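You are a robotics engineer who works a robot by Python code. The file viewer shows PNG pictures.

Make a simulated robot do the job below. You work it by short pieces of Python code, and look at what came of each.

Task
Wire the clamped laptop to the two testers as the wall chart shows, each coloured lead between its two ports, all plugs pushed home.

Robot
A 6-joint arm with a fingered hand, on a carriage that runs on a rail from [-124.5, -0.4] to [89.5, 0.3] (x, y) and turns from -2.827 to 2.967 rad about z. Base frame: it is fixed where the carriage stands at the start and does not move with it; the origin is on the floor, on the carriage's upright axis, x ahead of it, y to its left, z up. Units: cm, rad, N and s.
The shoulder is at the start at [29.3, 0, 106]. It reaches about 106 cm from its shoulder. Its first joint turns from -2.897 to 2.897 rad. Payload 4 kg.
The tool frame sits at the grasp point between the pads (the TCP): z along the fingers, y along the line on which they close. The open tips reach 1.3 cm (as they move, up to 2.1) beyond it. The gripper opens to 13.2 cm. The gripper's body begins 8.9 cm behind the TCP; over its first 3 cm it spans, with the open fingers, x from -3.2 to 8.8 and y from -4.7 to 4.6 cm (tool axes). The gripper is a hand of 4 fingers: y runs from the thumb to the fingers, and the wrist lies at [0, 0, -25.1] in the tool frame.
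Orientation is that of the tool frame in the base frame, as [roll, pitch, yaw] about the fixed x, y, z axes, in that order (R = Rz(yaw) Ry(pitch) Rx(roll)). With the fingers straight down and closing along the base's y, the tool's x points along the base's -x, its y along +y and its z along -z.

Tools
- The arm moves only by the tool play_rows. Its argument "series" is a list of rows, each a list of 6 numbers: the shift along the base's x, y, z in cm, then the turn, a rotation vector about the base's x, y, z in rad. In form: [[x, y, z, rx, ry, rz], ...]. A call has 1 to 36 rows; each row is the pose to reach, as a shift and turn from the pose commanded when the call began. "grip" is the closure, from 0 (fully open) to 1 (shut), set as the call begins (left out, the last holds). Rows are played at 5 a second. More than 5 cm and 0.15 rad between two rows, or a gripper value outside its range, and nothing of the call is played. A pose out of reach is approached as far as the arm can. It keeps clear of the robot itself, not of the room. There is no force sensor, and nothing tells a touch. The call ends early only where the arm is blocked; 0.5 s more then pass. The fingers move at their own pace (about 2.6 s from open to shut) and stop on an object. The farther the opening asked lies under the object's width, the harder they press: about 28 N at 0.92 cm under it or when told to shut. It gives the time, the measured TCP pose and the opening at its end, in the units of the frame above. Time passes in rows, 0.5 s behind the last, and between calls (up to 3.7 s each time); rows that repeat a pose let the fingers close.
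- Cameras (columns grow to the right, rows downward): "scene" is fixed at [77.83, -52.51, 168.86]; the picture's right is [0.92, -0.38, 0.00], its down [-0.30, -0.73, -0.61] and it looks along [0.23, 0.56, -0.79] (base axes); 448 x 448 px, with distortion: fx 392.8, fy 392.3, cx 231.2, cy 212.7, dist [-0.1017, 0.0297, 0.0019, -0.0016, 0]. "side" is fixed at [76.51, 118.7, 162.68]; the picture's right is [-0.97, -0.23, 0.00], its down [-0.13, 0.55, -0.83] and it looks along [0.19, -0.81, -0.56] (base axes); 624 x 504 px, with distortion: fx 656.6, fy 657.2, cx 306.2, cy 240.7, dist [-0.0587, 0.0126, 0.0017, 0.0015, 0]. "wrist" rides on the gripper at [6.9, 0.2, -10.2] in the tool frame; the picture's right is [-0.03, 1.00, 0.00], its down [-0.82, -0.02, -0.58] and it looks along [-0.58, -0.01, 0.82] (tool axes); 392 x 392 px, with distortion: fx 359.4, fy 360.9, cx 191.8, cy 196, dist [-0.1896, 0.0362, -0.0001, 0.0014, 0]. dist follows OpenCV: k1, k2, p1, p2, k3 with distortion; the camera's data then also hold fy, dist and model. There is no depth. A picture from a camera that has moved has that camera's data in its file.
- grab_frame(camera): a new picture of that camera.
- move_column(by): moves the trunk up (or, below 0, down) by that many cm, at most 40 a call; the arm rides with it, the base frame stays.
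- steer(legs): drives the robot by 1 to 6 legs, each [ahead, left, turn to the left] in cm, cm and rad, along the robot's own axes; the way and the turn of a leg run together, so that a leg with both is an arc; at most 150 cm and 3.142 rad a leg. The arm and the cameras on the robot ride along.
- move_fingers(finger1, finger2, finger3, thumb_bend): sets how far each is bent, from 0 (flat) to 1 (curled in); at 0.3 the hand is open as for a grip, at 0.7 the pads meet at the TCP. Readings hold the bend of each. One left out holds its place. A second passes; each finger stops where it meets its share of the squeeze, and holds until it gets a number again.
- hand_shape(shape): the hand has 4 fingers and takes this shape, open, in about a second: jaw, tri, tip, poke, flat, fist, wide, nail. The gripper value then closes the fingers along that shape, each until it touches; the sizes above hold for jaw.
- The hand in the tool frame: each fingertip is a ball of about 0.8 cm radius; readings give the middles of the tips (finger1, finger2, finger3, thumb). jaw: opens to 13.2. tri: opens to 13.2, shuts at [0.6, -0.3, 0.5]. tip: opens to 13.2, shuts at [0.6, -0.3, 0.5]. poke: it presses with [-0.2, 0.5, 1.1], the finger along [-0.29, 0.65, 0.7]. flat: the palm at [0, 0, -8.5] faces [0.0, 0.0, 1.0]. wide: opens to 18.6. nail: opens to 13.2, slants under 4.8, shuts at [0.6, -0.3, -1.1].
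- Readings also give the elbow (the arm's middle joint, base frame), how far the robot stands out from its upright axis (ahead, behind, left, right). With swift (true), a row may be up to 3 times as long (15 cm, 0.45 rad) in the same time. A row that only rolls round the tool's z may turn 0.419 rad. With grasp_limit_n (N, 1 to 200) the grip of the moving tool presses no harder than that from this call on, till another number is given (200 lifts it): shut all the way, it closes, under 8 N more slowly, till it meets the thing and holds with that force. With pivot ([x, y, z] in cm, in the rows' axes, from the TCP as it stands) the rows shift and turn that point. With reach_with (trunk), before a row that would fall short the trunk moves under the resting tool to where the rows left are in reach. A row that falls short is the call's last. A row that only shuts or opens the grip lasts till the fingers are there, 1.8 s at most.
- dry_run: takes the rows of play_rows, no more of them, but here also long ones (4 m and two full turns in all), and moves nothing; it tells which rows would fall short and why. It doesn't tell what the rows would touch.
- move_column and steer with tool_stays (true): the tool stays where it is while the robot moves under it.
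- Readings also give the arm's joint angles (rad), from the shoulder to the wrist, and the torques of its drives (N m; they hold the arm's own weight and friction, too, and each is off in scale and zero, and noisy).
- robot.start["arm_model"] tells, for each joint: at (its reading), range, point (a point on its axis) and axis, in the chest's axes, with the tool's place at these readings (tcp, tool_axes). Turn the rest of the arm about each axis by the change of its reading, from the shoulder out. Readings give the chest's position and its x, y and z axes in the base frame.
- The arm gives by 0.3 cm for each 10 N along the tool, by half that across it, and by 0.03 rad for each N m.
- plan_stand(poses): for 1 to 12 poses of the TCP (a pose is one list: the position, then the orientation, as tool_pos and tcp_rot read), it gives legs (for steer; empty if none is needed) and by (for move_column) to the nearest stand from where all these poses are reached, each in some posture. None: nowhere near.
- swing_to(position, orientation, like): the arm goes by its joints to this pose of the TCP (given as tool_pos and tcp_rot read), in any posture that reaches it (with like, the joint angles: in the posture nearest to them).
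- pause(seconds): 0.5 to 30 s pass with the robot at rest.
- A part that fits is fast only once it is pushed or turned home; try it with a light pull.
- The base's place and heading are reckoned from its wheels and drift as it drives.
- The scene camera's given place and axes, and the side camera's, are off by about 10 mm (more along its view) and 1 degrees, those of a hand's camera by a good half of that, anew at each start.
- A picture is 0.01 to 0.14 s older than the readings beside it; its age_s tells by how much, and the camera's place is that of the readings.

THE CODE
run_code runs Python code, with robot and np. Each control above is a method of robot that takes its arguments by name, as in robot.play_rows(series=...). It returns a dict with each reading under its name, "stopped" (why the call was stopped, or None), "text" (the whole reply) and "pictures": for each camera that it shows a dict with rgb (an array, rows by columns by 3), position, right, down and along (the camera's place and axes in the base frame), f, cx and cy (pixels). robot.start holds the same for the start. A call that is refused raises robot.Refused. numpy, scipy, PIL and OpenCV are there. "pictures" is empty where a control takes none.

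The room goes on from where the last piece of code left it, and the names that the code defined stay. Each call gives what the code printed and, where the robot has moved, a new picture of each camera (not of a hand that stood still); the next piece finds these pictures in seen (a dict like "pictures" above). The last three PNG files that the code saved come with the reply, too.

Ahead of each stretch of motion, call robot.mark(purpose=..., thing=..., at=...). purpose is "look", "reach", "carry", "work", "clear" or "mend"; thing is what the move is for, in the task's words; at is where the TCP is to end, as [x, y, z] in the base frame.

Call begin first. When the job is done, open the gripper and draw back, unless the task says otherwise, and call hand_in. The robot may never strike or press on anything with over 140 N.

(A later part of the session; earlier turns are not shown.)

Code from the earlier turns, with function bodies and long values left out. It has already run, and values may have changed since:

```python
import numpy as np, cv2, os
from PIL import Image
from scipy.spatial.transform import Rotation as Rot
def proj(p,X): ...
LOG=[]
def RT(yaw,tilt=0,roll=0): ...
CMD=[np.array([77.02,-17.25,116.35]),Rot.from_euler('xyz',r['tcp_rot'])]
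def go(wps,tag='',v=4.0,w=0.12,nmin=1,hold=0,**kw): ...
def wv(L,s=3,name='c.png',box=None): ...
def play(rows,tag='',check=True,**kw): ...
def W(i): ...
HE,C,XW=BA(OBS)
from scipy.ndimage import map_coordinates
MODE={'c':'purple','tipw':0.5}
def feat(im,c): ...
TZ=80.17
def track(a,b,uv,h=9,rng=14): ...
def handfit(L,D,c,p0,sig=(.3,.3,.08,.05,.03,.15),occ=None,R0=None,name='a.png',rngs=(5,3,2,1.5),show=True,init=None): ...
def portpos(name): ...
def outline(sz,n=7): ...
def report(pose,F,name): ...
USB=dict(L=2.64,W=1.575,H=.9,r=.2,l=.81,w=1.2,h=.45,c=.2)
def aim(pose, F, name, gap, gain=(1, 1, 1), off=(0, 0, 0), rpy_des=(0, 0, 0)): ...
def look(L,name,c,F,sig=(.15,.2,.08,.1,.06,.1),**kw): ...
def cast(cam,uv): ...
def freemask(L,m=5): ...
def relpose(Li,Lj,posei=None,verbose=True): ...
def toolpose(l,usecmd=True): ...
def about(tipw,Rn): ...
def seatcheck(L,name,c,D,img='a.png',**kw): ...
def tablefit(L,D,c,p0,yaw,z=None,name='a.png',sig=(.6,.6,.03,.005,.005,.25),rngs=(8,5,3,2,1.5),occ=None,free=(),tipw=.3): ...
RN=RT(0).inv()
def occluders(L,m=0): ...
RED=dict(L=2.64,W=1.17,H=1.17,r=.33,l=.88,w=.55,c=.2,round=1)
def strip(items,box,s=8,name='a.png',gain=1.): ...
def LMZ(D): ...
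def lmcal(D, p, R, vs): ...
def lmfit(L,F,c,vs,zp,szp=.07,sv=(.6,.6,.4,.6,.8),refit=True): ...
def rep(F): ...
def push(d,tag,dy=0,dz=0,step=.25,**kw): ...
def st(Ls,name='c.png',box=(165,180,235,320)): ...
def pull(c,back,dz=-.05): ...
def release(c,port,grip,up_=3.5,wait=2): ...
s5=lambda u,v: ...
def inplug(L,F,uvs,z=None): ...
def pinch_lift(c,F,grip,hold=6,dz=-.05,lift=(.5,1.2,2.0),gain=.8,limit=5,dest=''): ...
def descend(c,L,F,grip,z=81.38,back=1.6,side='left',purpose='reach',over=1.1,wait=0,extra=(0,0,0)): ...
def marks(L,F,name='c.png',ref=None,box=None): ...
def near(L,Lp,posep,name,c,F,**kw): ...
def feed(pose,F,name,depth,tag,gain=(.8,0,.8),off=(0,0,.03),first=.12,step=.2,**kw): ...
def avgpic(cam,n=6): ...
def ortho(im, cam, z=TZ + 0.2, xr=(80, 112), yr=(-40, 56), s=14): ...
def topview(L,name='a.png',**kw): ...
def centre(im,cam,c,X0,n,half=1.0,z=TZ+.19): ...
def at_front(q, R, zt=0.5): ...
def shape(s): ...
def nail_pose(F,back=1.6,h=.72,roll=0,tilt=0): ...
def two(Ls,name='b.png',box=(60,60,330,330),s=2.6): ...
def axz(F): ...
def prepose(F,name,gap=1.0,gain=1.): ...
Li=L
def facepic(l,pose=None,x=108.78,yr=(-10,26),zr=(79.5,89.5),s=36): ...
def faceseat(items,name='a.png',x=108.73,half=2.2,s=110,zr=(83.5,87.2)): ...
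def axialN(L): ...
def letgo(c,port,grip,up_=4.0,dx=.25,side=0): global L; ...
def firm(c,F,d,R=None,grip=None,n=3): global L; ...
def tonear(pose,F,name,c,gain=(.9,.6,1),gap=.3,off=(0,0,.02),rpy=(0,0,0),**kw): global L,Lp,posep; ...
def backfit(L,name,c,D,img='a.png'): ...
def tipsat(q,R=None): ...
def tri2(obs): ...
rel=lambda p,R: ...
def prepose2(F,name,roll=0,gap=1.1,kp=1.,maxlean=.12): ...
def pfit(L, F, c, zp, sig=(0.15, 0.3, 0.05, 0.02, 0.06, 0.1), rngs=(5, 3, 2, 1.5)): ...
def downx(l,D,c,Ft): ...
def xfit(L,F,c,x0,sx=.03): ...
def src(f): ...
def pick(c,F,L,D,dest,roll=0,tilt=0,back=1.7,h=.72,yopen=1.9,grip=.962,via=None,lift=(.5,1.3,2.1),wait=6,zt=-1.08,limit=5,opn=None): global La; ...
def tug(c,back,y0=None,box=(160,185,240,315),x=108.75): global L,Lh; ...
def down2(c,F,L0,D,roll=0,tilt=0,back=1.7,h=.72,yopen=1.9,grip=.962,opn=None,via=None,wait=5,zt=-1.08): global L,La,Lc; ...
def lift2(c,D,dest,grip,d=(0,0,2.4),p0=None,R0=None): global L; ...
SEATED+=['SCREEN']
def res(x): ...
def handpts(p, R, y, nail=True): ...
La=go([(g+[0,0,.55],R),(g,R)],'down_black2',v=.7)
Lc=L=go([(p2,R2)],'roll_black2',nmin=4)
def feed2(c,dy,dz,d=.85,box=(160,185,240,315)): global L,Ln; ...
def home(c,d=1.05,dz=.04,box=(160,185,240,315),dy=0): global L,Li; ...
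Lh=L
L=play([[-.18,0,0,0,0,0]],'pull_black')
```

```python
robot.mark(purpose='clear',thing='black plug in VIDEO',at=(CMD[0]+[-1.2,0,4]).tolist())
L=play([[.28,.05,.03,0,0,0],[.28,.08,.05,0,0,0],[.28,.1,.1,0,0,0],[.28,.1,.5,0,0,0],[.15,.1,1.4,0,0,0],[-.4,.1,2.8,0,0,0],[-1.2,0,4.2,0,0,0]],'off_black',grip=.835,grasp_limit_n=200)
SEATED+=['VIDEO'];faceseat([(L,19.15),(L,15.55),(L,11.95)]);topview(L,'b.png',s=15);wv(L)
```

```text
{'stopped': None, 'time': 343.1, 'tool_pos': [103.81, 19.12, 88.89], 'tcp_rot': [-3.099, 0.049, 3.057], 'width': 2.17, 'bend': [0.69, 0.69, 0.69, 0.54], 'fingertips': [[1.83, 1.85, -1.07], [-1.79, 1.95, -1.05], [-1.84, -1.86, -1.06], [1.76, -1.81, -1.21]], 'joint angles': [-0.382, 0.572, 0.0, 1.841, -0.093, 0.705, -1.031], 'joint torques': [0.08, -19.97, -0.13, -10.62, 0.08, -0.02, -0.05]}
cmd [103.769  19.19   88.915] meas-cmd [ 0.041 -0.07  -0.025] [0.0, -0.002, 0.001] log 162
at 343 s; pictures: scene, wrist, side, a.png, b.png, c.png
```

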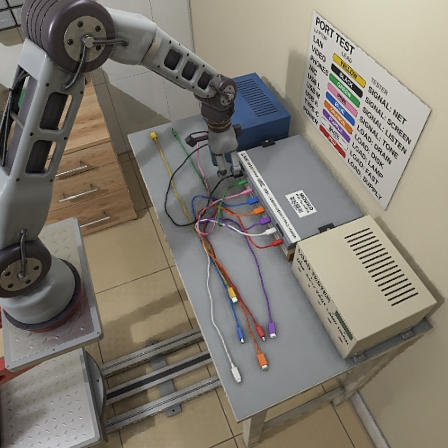

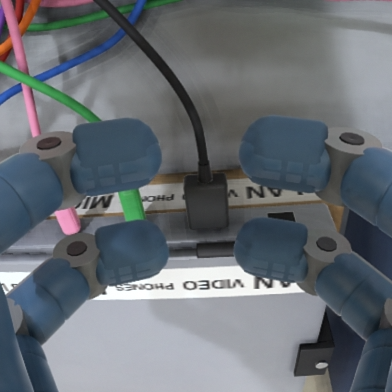

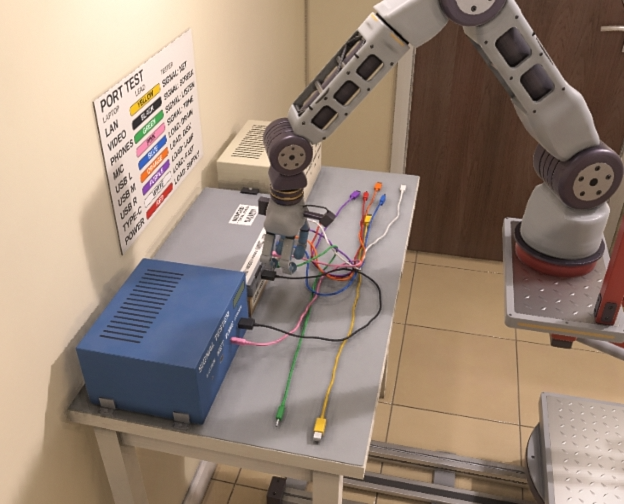

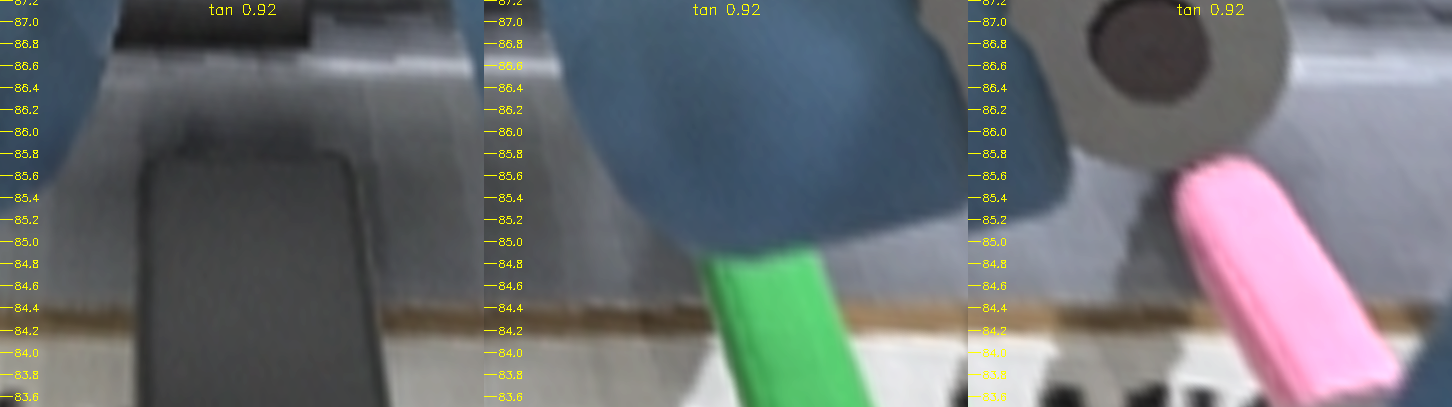

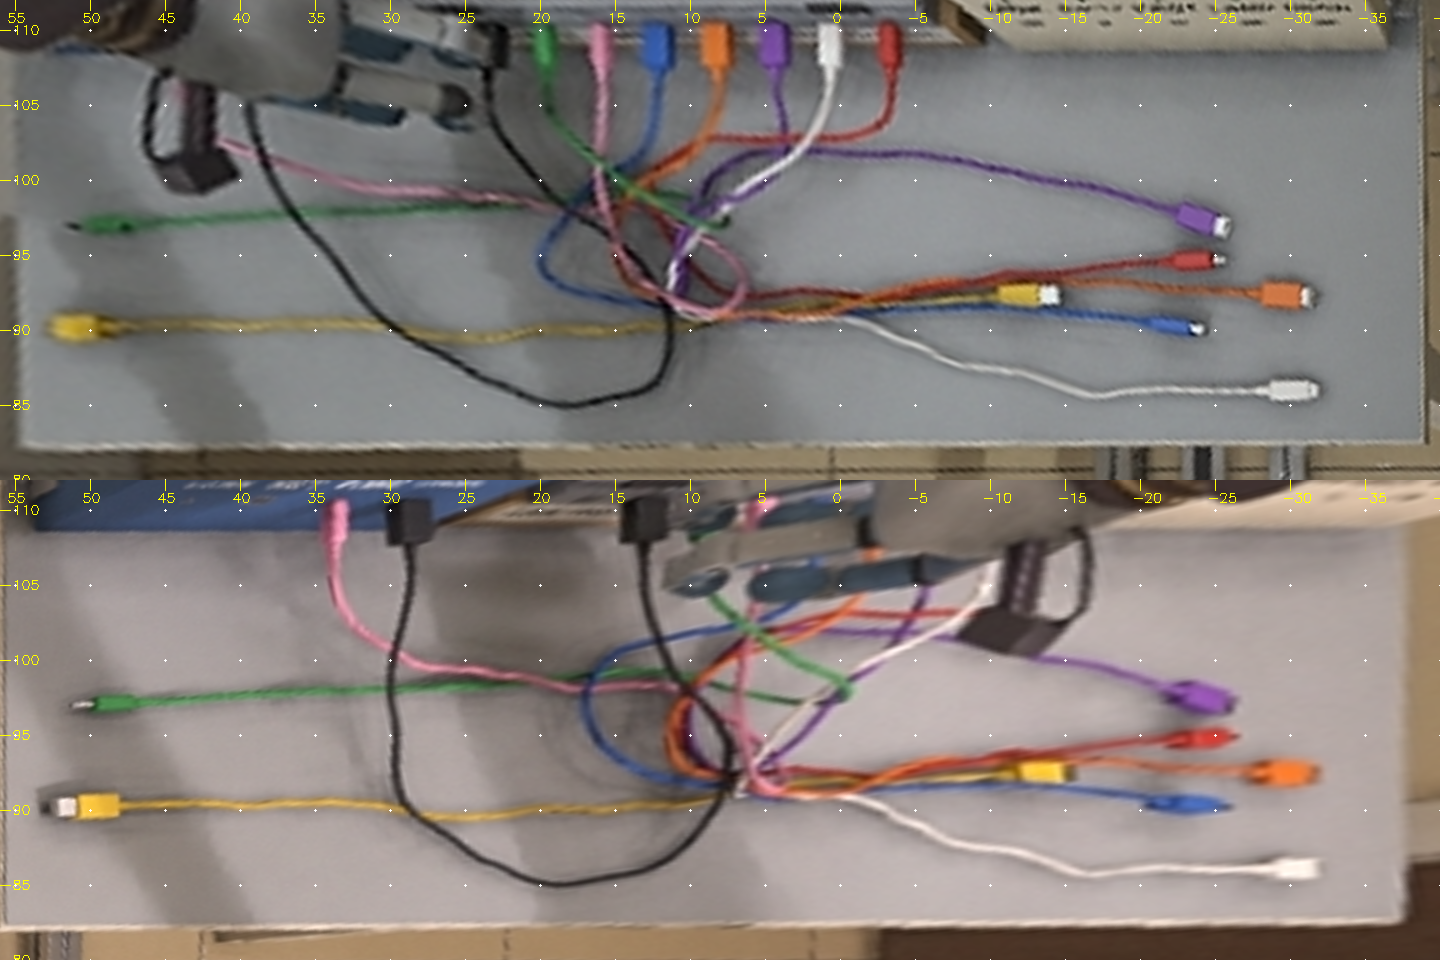

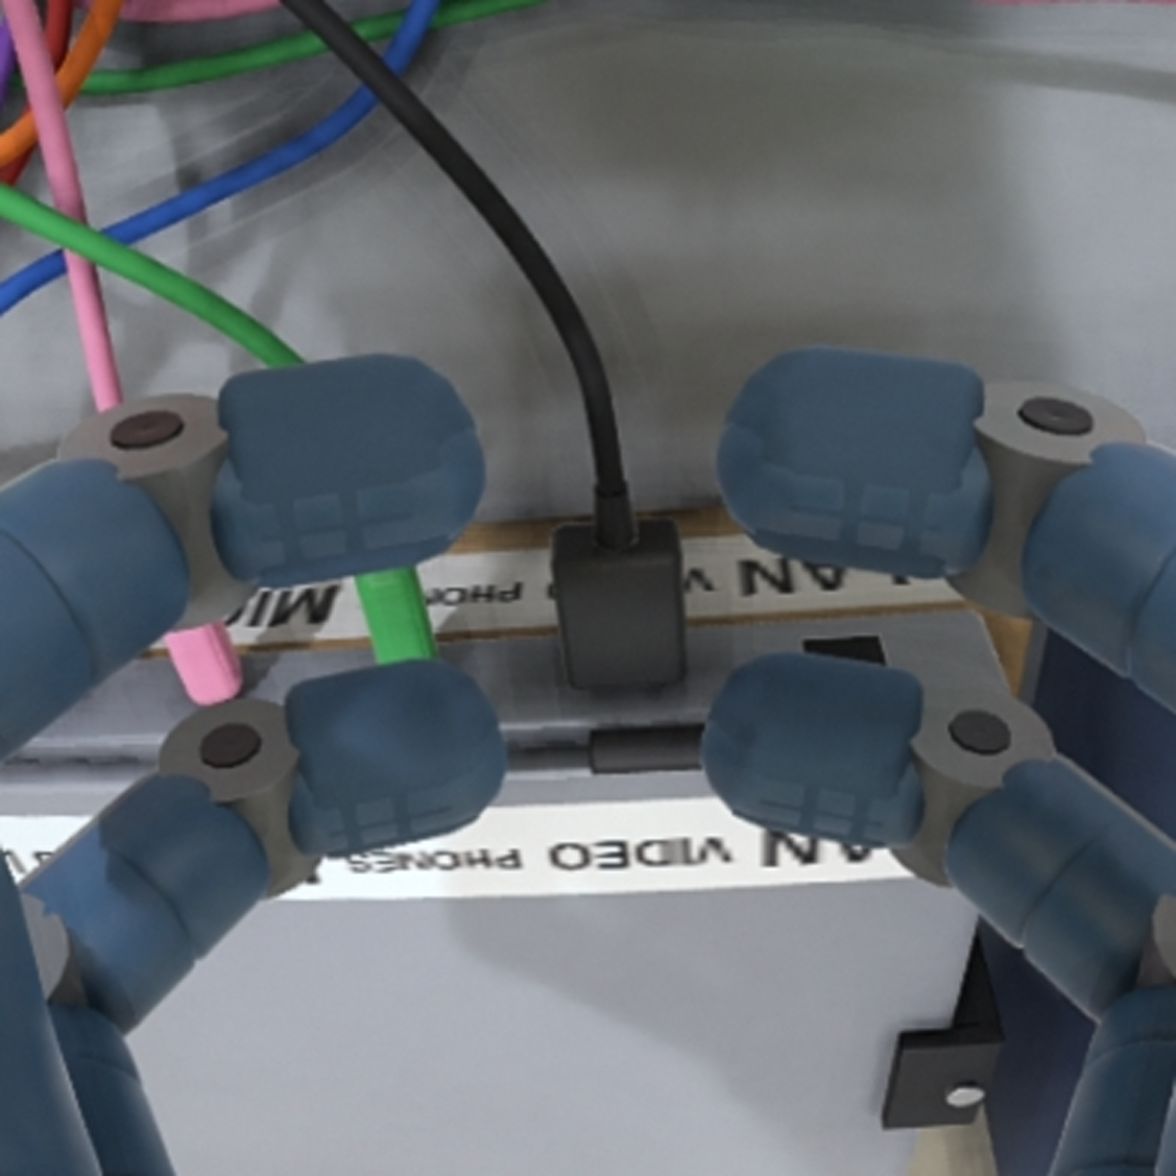

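```python
def plugrow(l,c,yr=(-9,25),xr=(101,111),s=40,z=85.5): return ortho(l['p'][c]['rgb'],C[c],z=z,xr=xr,yr=yr,s=s)
Image.fromarray(np.vstack([plugrow(LOG[i],'scene') for i in (130,140,162)])).save('a.png')
def frac(l,c,names):
    # centroid of each plug's colour in the scene picture, in cm at plug height
    out=[]
    for n,col in names:
        y0=portpos(n)[0][1];xs=np.arange(104.0,110.5,.05);ys=np.arange(y0-1.4,y0+1.4,.05);X,Y=np.meshgrid(xs,ys)
        uv=proj(C[c],np.stack([X.ravel(),Y.ravel(),np.full(X.size,85.5)],1));f=map_coordinates(feat(l['p'][c]['rgb'],col),[uv[:,1],uv[:,0]],order=1).reshape(X.shape)
        w=np.clip(f-.5*np.percentile(f,97),0,None);out.append([(w*X).sum()/w.sum(),(w*Y).sum()/w.sum()])
    return np.array(out)
nm=[('POWER','red'),('USBR','purple'),('USBM','orange'),('USBL','blue'),('MIC','pink'),('PHONES','green')]
for i in (120,124,130,131,134,140,162): print(i,np.round(frac(LOG[i],'scene',nm).T,2).tolist())
```

```text
120 [[106.86, 107.02, 106.99, 106.89, 106.89, 106.85], [-6.23, 1.07, 4.59, 8.37, 11.82, 15.43]]
124 [[106.86, 107.01, 106.99, 106.9, 106.9, 106.86], [-6.23, 1.07, 4.59, 8.37, 11.83, 15.42]]
130 [[106.89, 107.03, 106.99, 106.88, 106.91, 106.85], [-6.21, 1.06, 4.6, 8.37, 11.82, 15.42]]
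131 [[106.89, 107.0, 106.98, 106.88, 106.89, 106.92], [-6.21, 1.06, 4.6, 8.37, 11.83, 15.41]]
134 [[106.89, 107.02, 106.99, 106.89, 106.88, 106.9], [-6.21, 1.07, 4.6, 8.36, 11.82, 15.4]]
140 [[106.9, 107.02, 106.99, 106.9, 106.89, 106.87], [-6.21, 1.06, 4.6, 8.37, 11.82, 15.42]]
162 [[106.87, 107.02, 106.97, 106.89, 106.77, 106.85], [-6.22, 1.07, 4.61, 8.37, 11.86, 15.42]]
at 343 s; pictures: a.png
```

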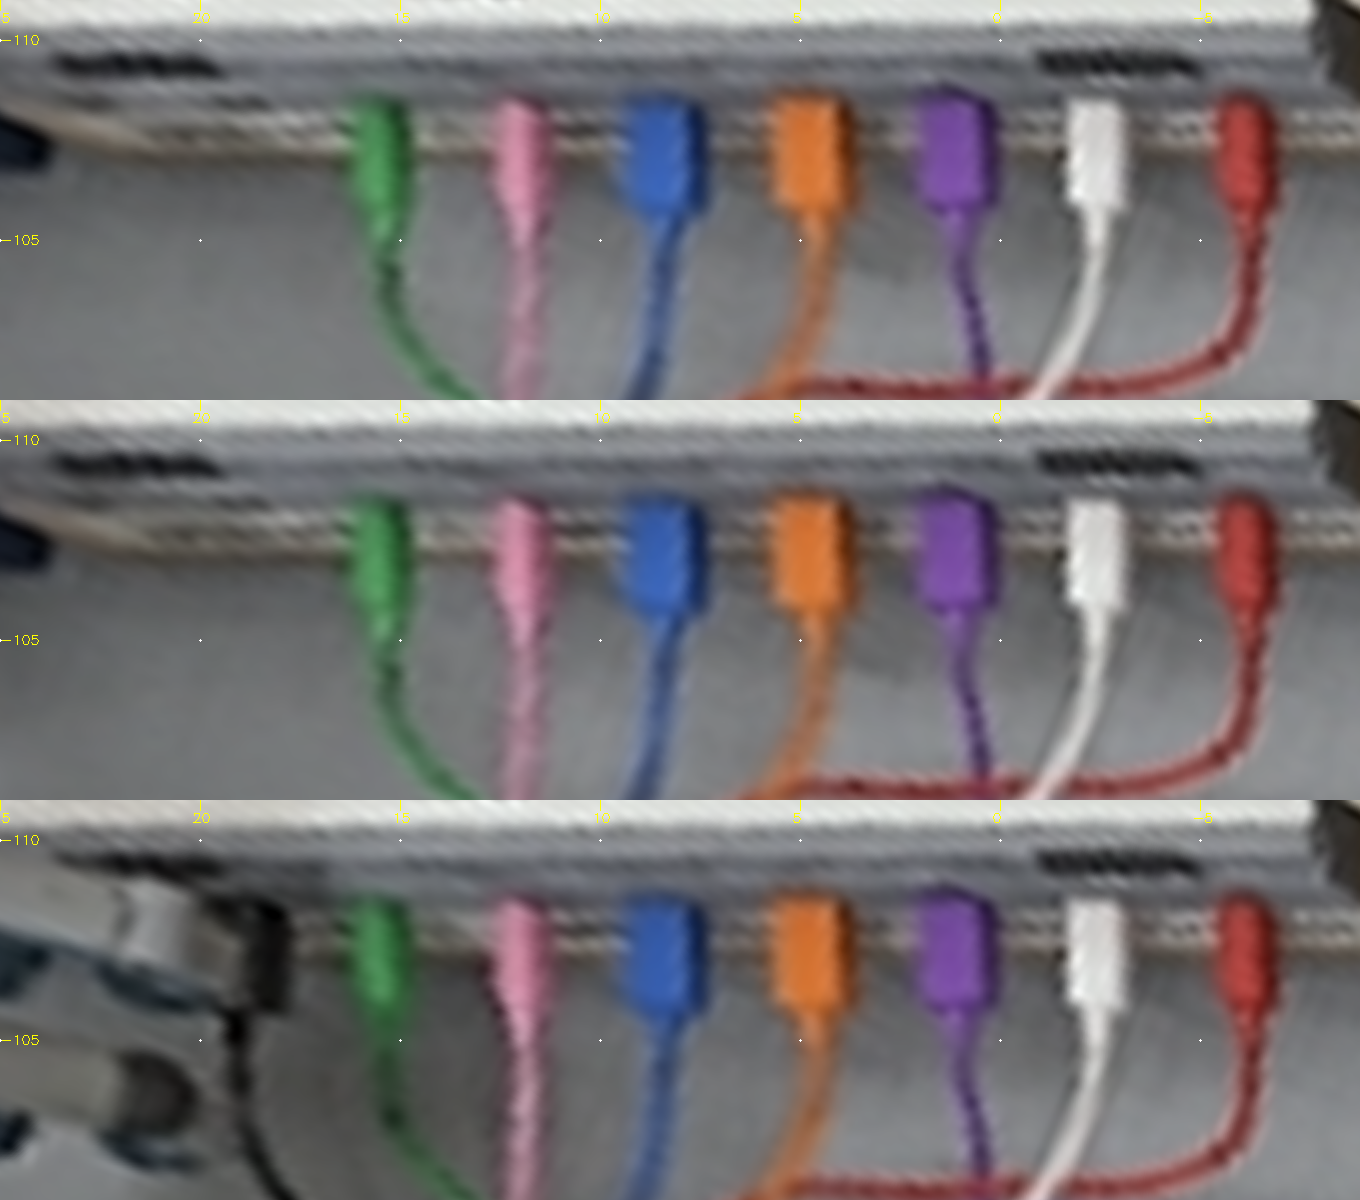

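```python
R=RT(-1.8);g=at_front([97.6,-23.5,TZ+3.5],R,-1.08)
robot.mark(purpose='reach',thing='purple lead, free plug',at=(g+[0,0,-2.6]).tolist());MODE['tipw']=.3
L=go([([102,13,91],RT(-.3)),([99.5,-6,90.5],RT(-1.2)),([98.3,-19,86.3],RT(-1.72)),(g,R)],'hover_purpleR',grip=.81,grasp_limit_n=200)
Ft=tablefit(L,USB,'purple',[97.1,-25.2],-1.82,sig=(.6,.6,.05,.05,.01,.25),name='a.png');Fr=tablefit(L,RED,'red',[94.75,-24.9],-1.5,name='b.png');wv(L)
```

```text
{'stopped': None, 'time': 347.0, 'tool_pos': [98.15, -21.66, 82.6], 'tcp_rot': [3.139, 0.005, 1.345], 'width': 2.46, 'bend': [0.68, 0.68, 0.68, 0.52], 'fingertips': [[1.76, 2.12, -1.09], [-1.8, 2.05, -1.07], [-1.82, -1.96, -1.13], [1.77, -1.96, -1.06]], 'joint angles': [0.442, 0.621, 0.0, 1.984, -0.009, 0.534, -0.209], 'joint torques': [-0.6, -20.29, -0.18, -7.92, -0.05, -0.19, 0.05]}
cmd [ 98.009 -21.747  82.59 ] meas-cmd [0.141 0.087 0.01 ] [-0.005, -0.001, 0.003] log 163
{'L': 2.64, 'W': 1.575, 'H': 0.9, 'r': 0.2, 'l': 0.81, 'w': 1.2, 'h': 0.45, 'c': 0.2} p [ 97.125 -25.058  80.634] rpy [-0.002  0.001 -1.884] sd [0.043 0.014 0.046 0.03  0.009 0.011] rms 0.16
{'L': 2.64, 'W': 1.17, 'H': 1.17, 'r': 0.33, 'l': 0.88, 'w': 0.55, 'c': 0.2, 'round': 1.0} p [ 94.862 -24.883  80.768] rpy [ 0.     0.    -1.508] sd [0.081 0.034 0.03  0.005 0.005 0.018] rms 0.12
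at 347 s; pictures: scene, wrist, side, a.png, b.png, c.png
```

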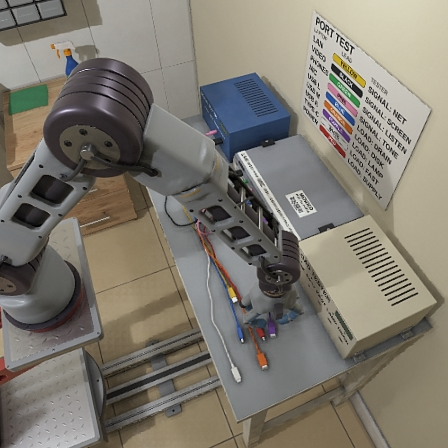

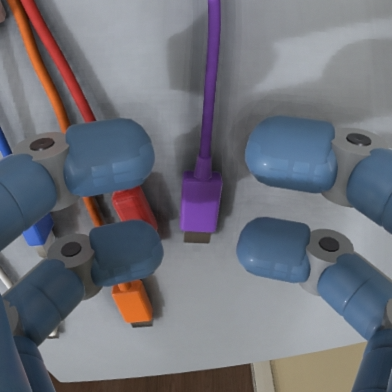

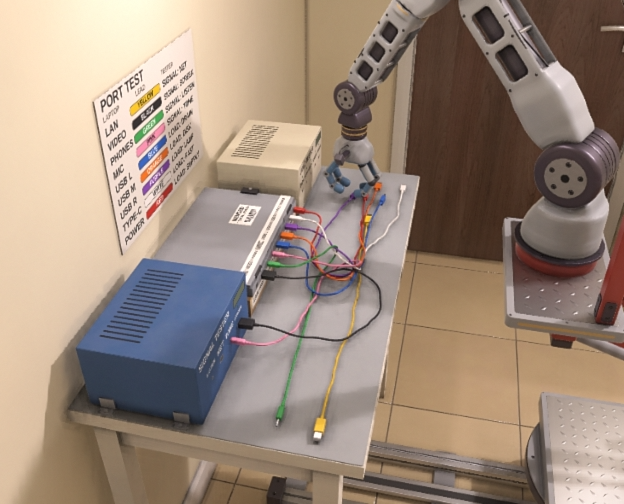

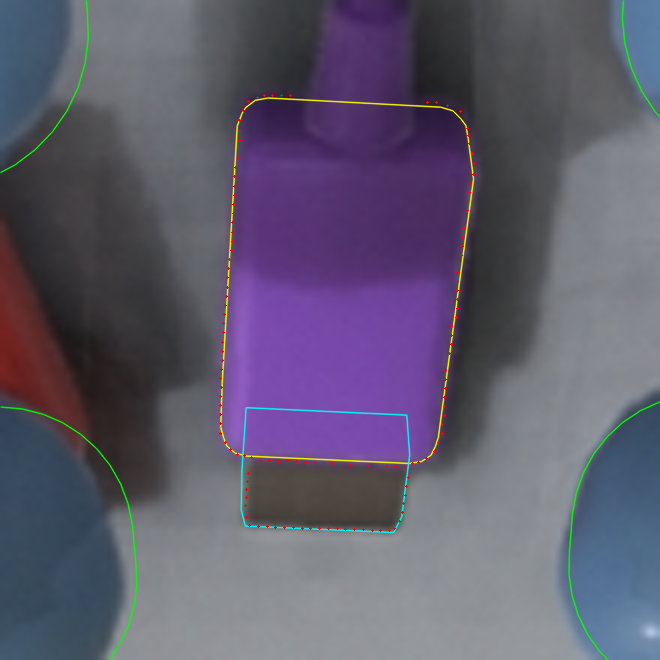

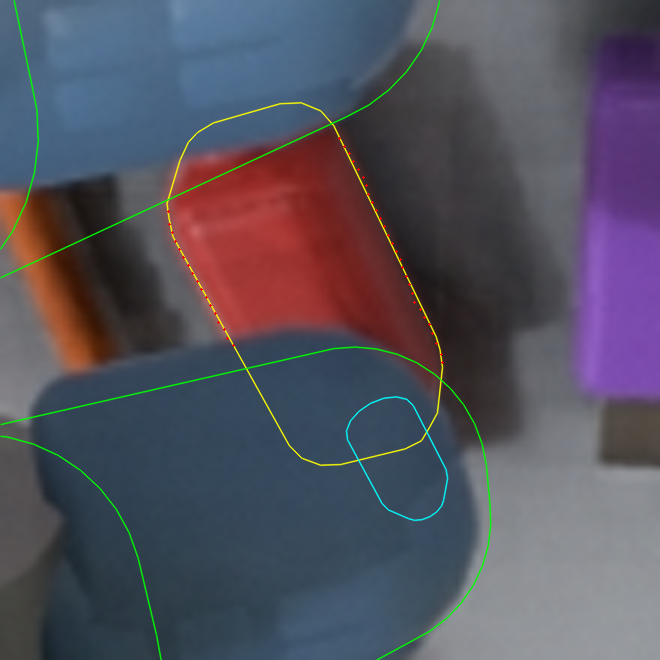

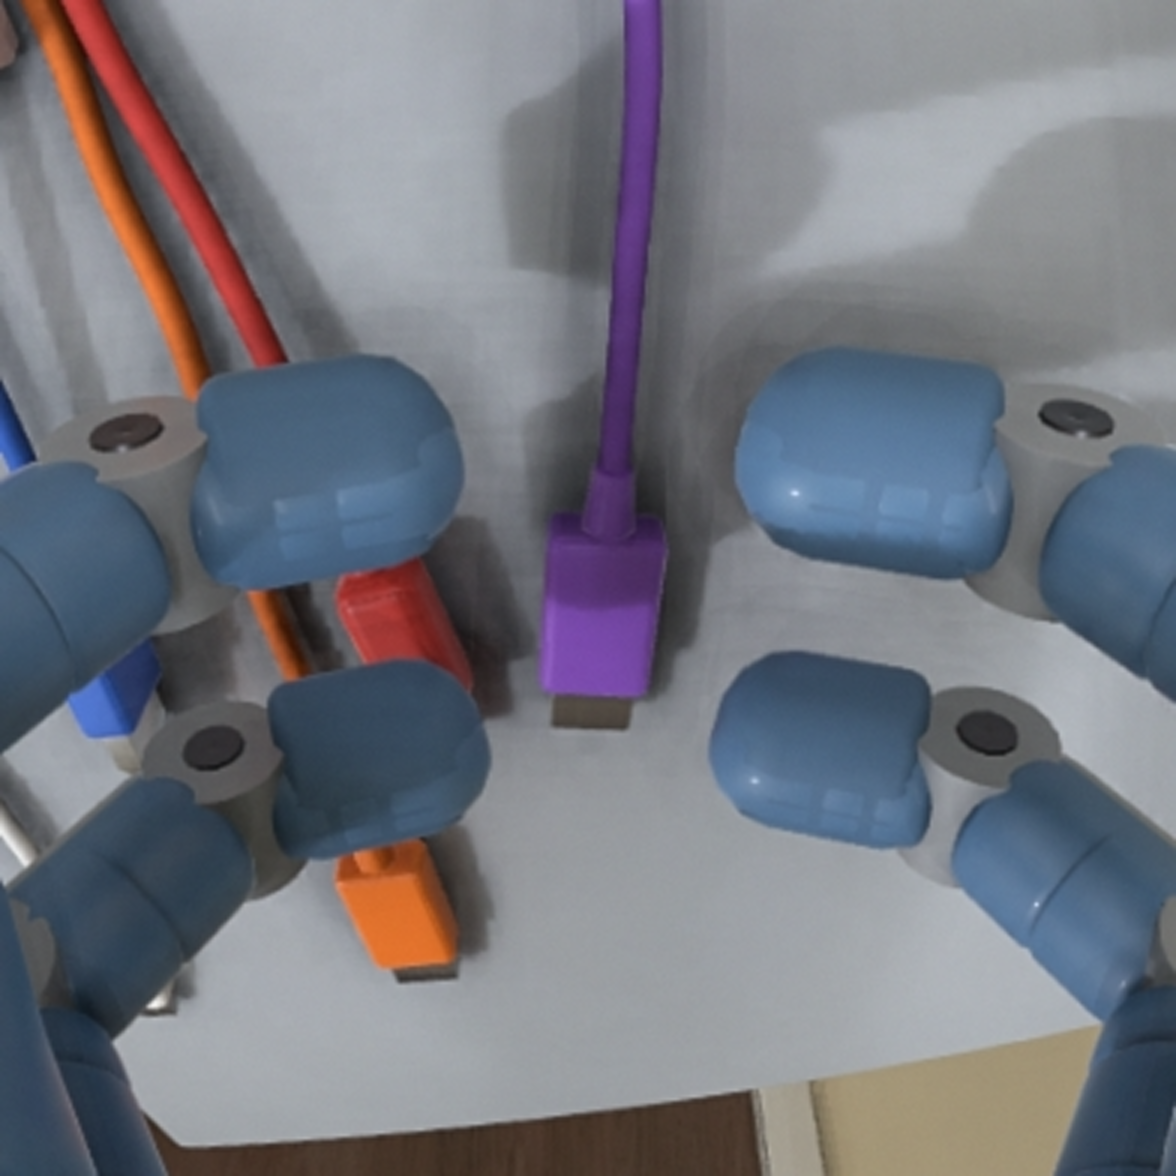

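```python
yaw=-1.84;R=RT(yaw);n=np.array([-np.sin(yaw),np.cos(yaw),0]);d=np.array([np.cos(Ft['yaw']),np.sin(Ft['yaw']),0])
q=Ft['p']-1.75*d;q[2]=TZ+1.4
def G(s,h): return at_front(q+n*s+[0,0,h-1.4],R,-1.08)
L=go([(G(.3,2.2),R),(G(.33,1.45),R),(G(.8,1.38),R),(G(1.4,1.33),R),(G(1.9,1.3),R)],'slide_purple',v=.7)
Ft2=tablefit(L,USB,'purple',Ft['p']+n*1.6,-1.65,sig=(.8,.8,.05,.05,.01,.3),rngs=(10,8,5,3,2,1.5));wv(L)
p,R_=toolpose(L);print('in hand',R_.inv().apply(Ft2['p']-p))
```

```text
{'stopped': None, 'time': 348.9, 'tool_pos': [99.95, -22.18, 80.37], 'tcp_rot': [3.14, 0.004, 1.304], 'width': 2.47, 'bend': [0.68, 0.68, 0.68, 0.52], 'fingertips': [[1.76, 2.12, -1.09], [-1.8, 2.05, -1.07], [-1.79, -2.12, -1.09], [1.77, -1.96, -1.06]], 'joint angles': [0.435, 0.695, 0.0, 1.918, -0.01, 0.527, -0.157], 'joint torques': [0.16, -21.37, -0.24, -8.22, 0.08, -0.1, -0.05]}
cmd [ 99.974 -22.163  80.39 ] meas-cmd [-0.024 -0.017 -0.02 ] [-0.004, -0.0, 0.002] log 164
{'L': 2.64, 'W': 1.575, 'H': 0.9, 'r': 0.2, 'l': 0.81, 'w': 1.2, 'h': 0.45, 'c': 0.2} p [ 98.389 -25.415  80.618] rpy [-0.005  0.002 -1.771] sd [0.043 0.016 0.041 0.03  0.009 0.009] rms 0.18
in hand [-3.54  -0.621 -0.202]
at 349 s; pictures: scene, wrist, side, a.png, c.png
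```

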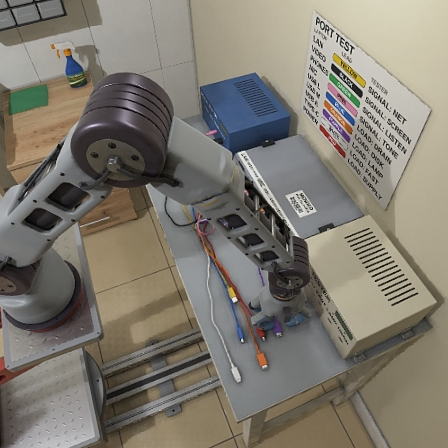

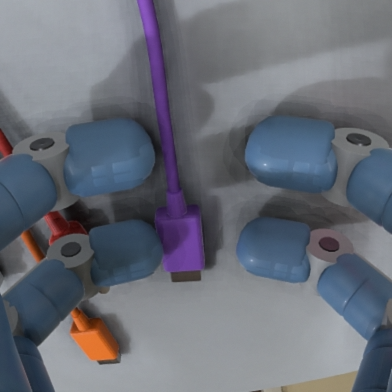

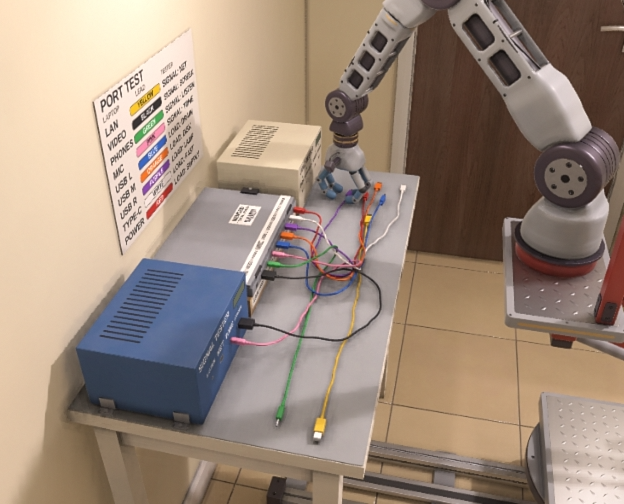

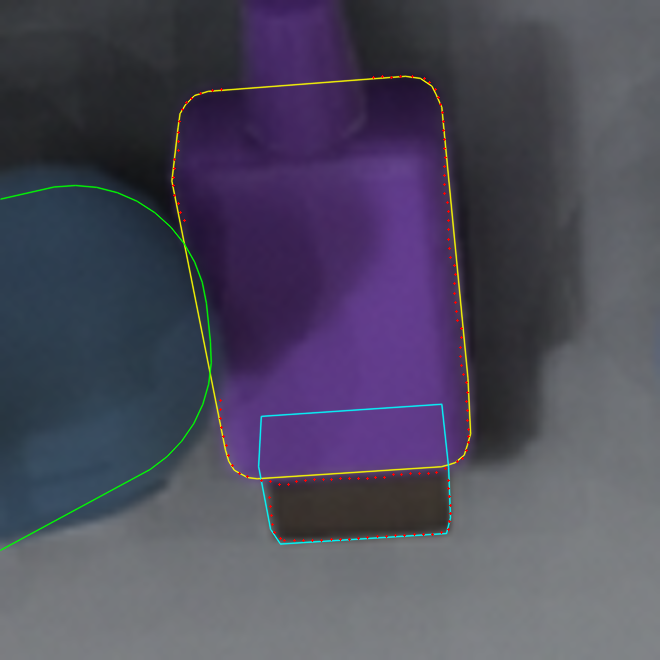

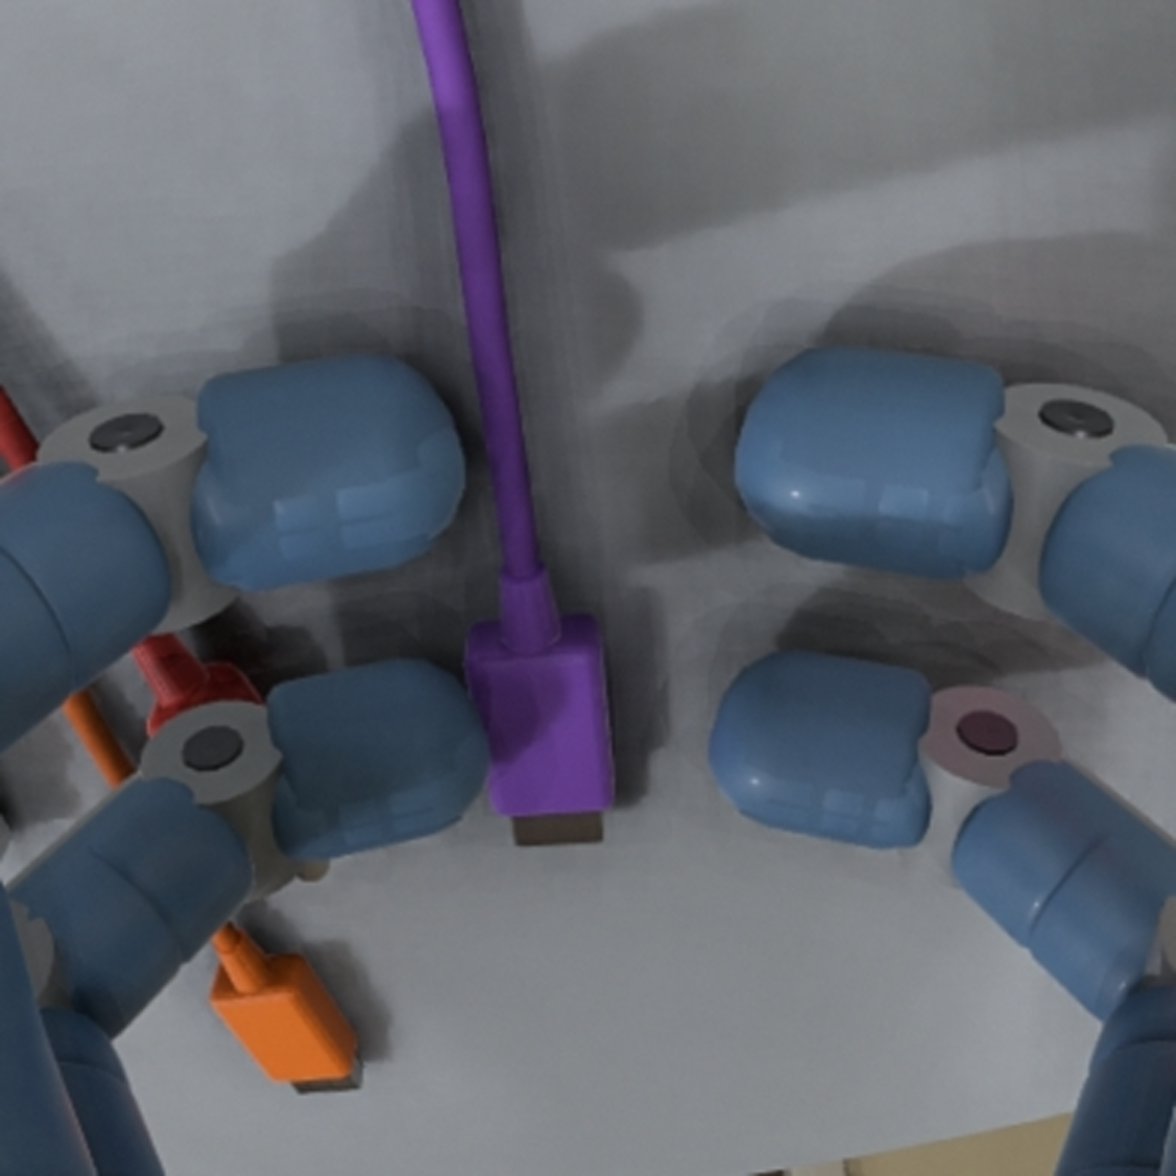

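```python
def down3(c,Ft,D,yaw=None,side=0,roll=0,tilt=0,back=1.7,h=.72,yopen=1.9,grip=.962,opn=None,pre=.6,lim=5,dq=(0,0,0)):
    global La,L,Lc
    yaw=Ft['yaw'] if yaw is None else yaw;ycl=D['W']/2+.57;R=RT(yaw,tilt,roll);n=np.array([-np.sin(yaw),np.cos(yaw),0]);d=np.array([np.cos(Ft['yaw']),np.sin(Ft['yaw']),0])
    q=Ft['p']-back*d+side*n+dq;q[2]=TZ+h+abs(roll)*yopen-.03;e=CMD[0]-toolpose(L)[0];e[2]=0;g=at_front(q,R,-1.08)+.5*e
    kw=dict(grip=opn) if opn else {}
    La=go(([(g+[0,0,pre],R)] if CMD[0][2]>g[2]+pre+.2 else [])+[(g,R)],'down_'+c,v=.9,nmin=3,**kw)
    dz=-abs(roll)*(yopen-ycl)-.02
    Lc=L=play([[0,0,dz*.5,0,0,0],[0,0,dz,0,0,0],[0,0,dz,0,0,0]] if roll else [[0,0,dz,0,0,0]]*2,'close_'+c,grip=grip,grasp_limit_n=lim);two([La,L]);MODE['tipw']=.2
    F=handfit(L,D,c,[-1.8-back,0,-1.08+h+abs(roll)*ycl-D['H']/2],sig=(.2,.3,.08,.1,.03,.1),occ=occluders(L),R0=RN*Rot.from_euler('xyz',[-roll,tilt,0]));print('axis z',axz(F));return F
F=down3('purple',Ft2,USB,yaw=-1.755,side=.45,h=.76,back=1.72)
```

```text
{'stopped': None, 'time': 350.0, 'tool_pos': [99.59, -21.98, 80.21], 'tcp_rot': [-3.136, 0.004, 1.385], 'width': 2.53, 'bend': [0.68, 0.68, 0.69, 0.52], 'fingertips': [[1.76, 2.12, -1.09], [-1.8, 2.05, -1.07], [-1.81, -1.93, -1.14], [1.77, -2.08, -1.1]], 'joint angles': [0.433, 0.696, 0.0, 1.927, -0.012, 0.525, -0.236], 'joint torques': [0.05, -16.56, 0.0, -5.51, -0.09, -0.08, -0.02]}
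cmd [ 99.528 -22.041  79.82 ] meas-cmd [0.062 0.061 0.39 ] [-0.003, 0.006, -0.002] log 165
{'stopped': None, 'time': 355.3, 'tool_pos': [99.53, -21.88, 80.28], 'tcp_rot': [-3.136, 0.008, 1.384], 'width': 0.97, 'bend': [0.76, 0.72, 0.72, 0.57], 'fingertips': [[1.83, 0.66, -1.36], [-1.73, 1.31, -1.08], [-1.89, -1.5, -1.14], [1.82, -1.12, -1.28]], 'joint angles': [0.433, 0.695, 0.0, 1.927, -0.016, 0.527, -0.232], 'joint torques': [1.25, -16.58, -0.16, -5.52, -0.17, -0.31, -0.09]}
cmd [ 99.528 -22.041  79.8  ] meas-cmd [0.002 0.161 0.48 ] [-0.007, 0.007, -0.003] log 166
in hand p [-3.547 -0.003 -0.769] rpy(level hand) [-0.005  0.     0.045] sd [0.114 0.047 0.078 0.095 0.03  0.028] rms 0.14
axis z -0.7686190585638601
at 355 s; pictures: scene, wrist, side, b.png, a.png
```

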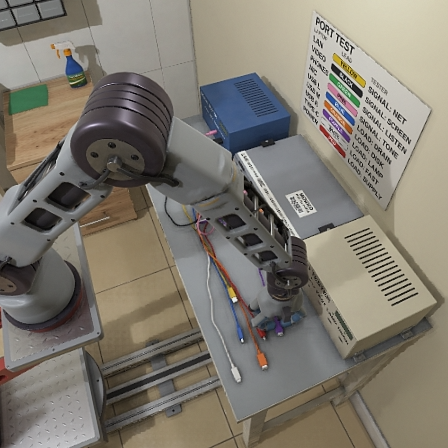

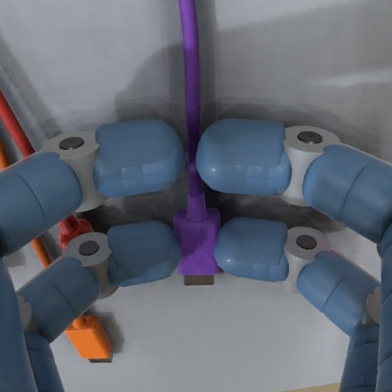

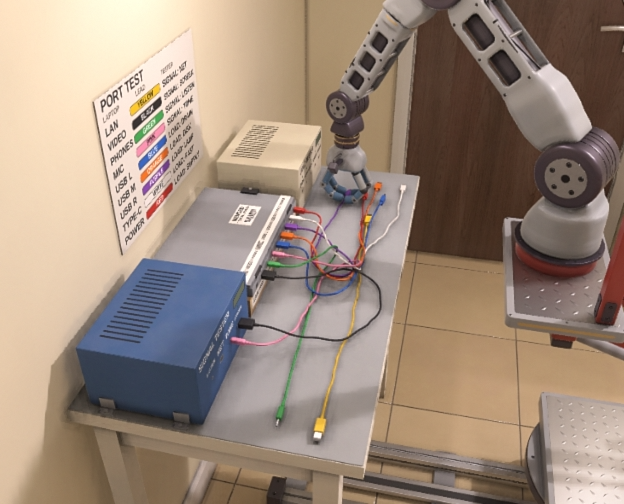

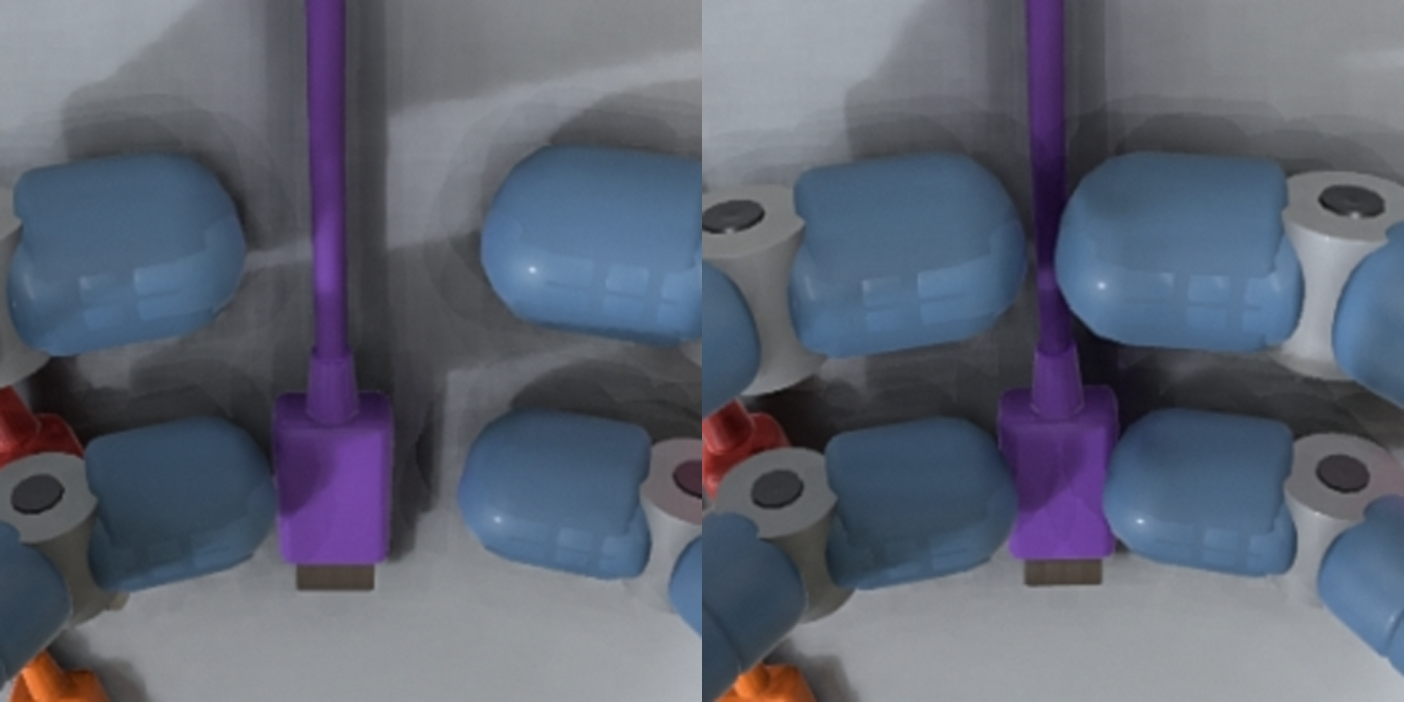

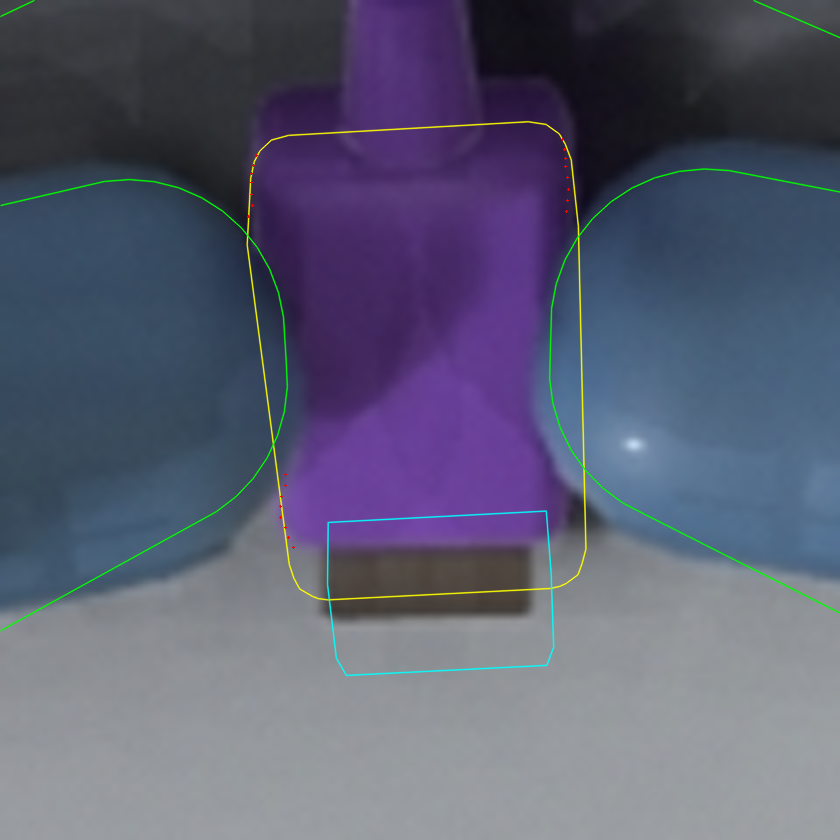

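```python
robot.mark(purpose='mend',thing='purple plug: let the nails down to the table',at=CMD[0].tolist())
La=play([[0,0,.35,0,0,0],[0,0,.3,0,0,0],[0,0,.12,0,0,0],[0,0,.02,0,0,0]],'reopen_purple',grip=.805,grasp_limit_n=200);wv(La,s=4,box=(60,110,340,340))
```

```text
{'stopped': None, 'time': 356.8, 'tool_pos': [99.51, -22.06, 80.18], 'tcp_rot': [-3.14, 0.008, 1.388], 'width': 2.62, 'bend': [0.67, 0.68, 0.67, 0.51], 'fingertips': [[1.86, 2.18, -1.12], [-1.76, 2.07, -1.07], [-1.85, -2.15, -1.08], [1.82, -2.04, -1.12]], 'joint angles': [0.433, 0.695, 0.0, 1.929, -0.019, 0.52, -0.234], 'joint torques': [0.2, -17.06, -0.11, -4.07, 0.27, 0.17, 0.09]}
cmd [ 99.528 -22.041  79.82 ] meas-cmd [-0.018 -0.019  0.36 ] [-0.008, 0.003, 0.001] log 167
at 357 s; pictures: scene, wrist, side, c.png
```

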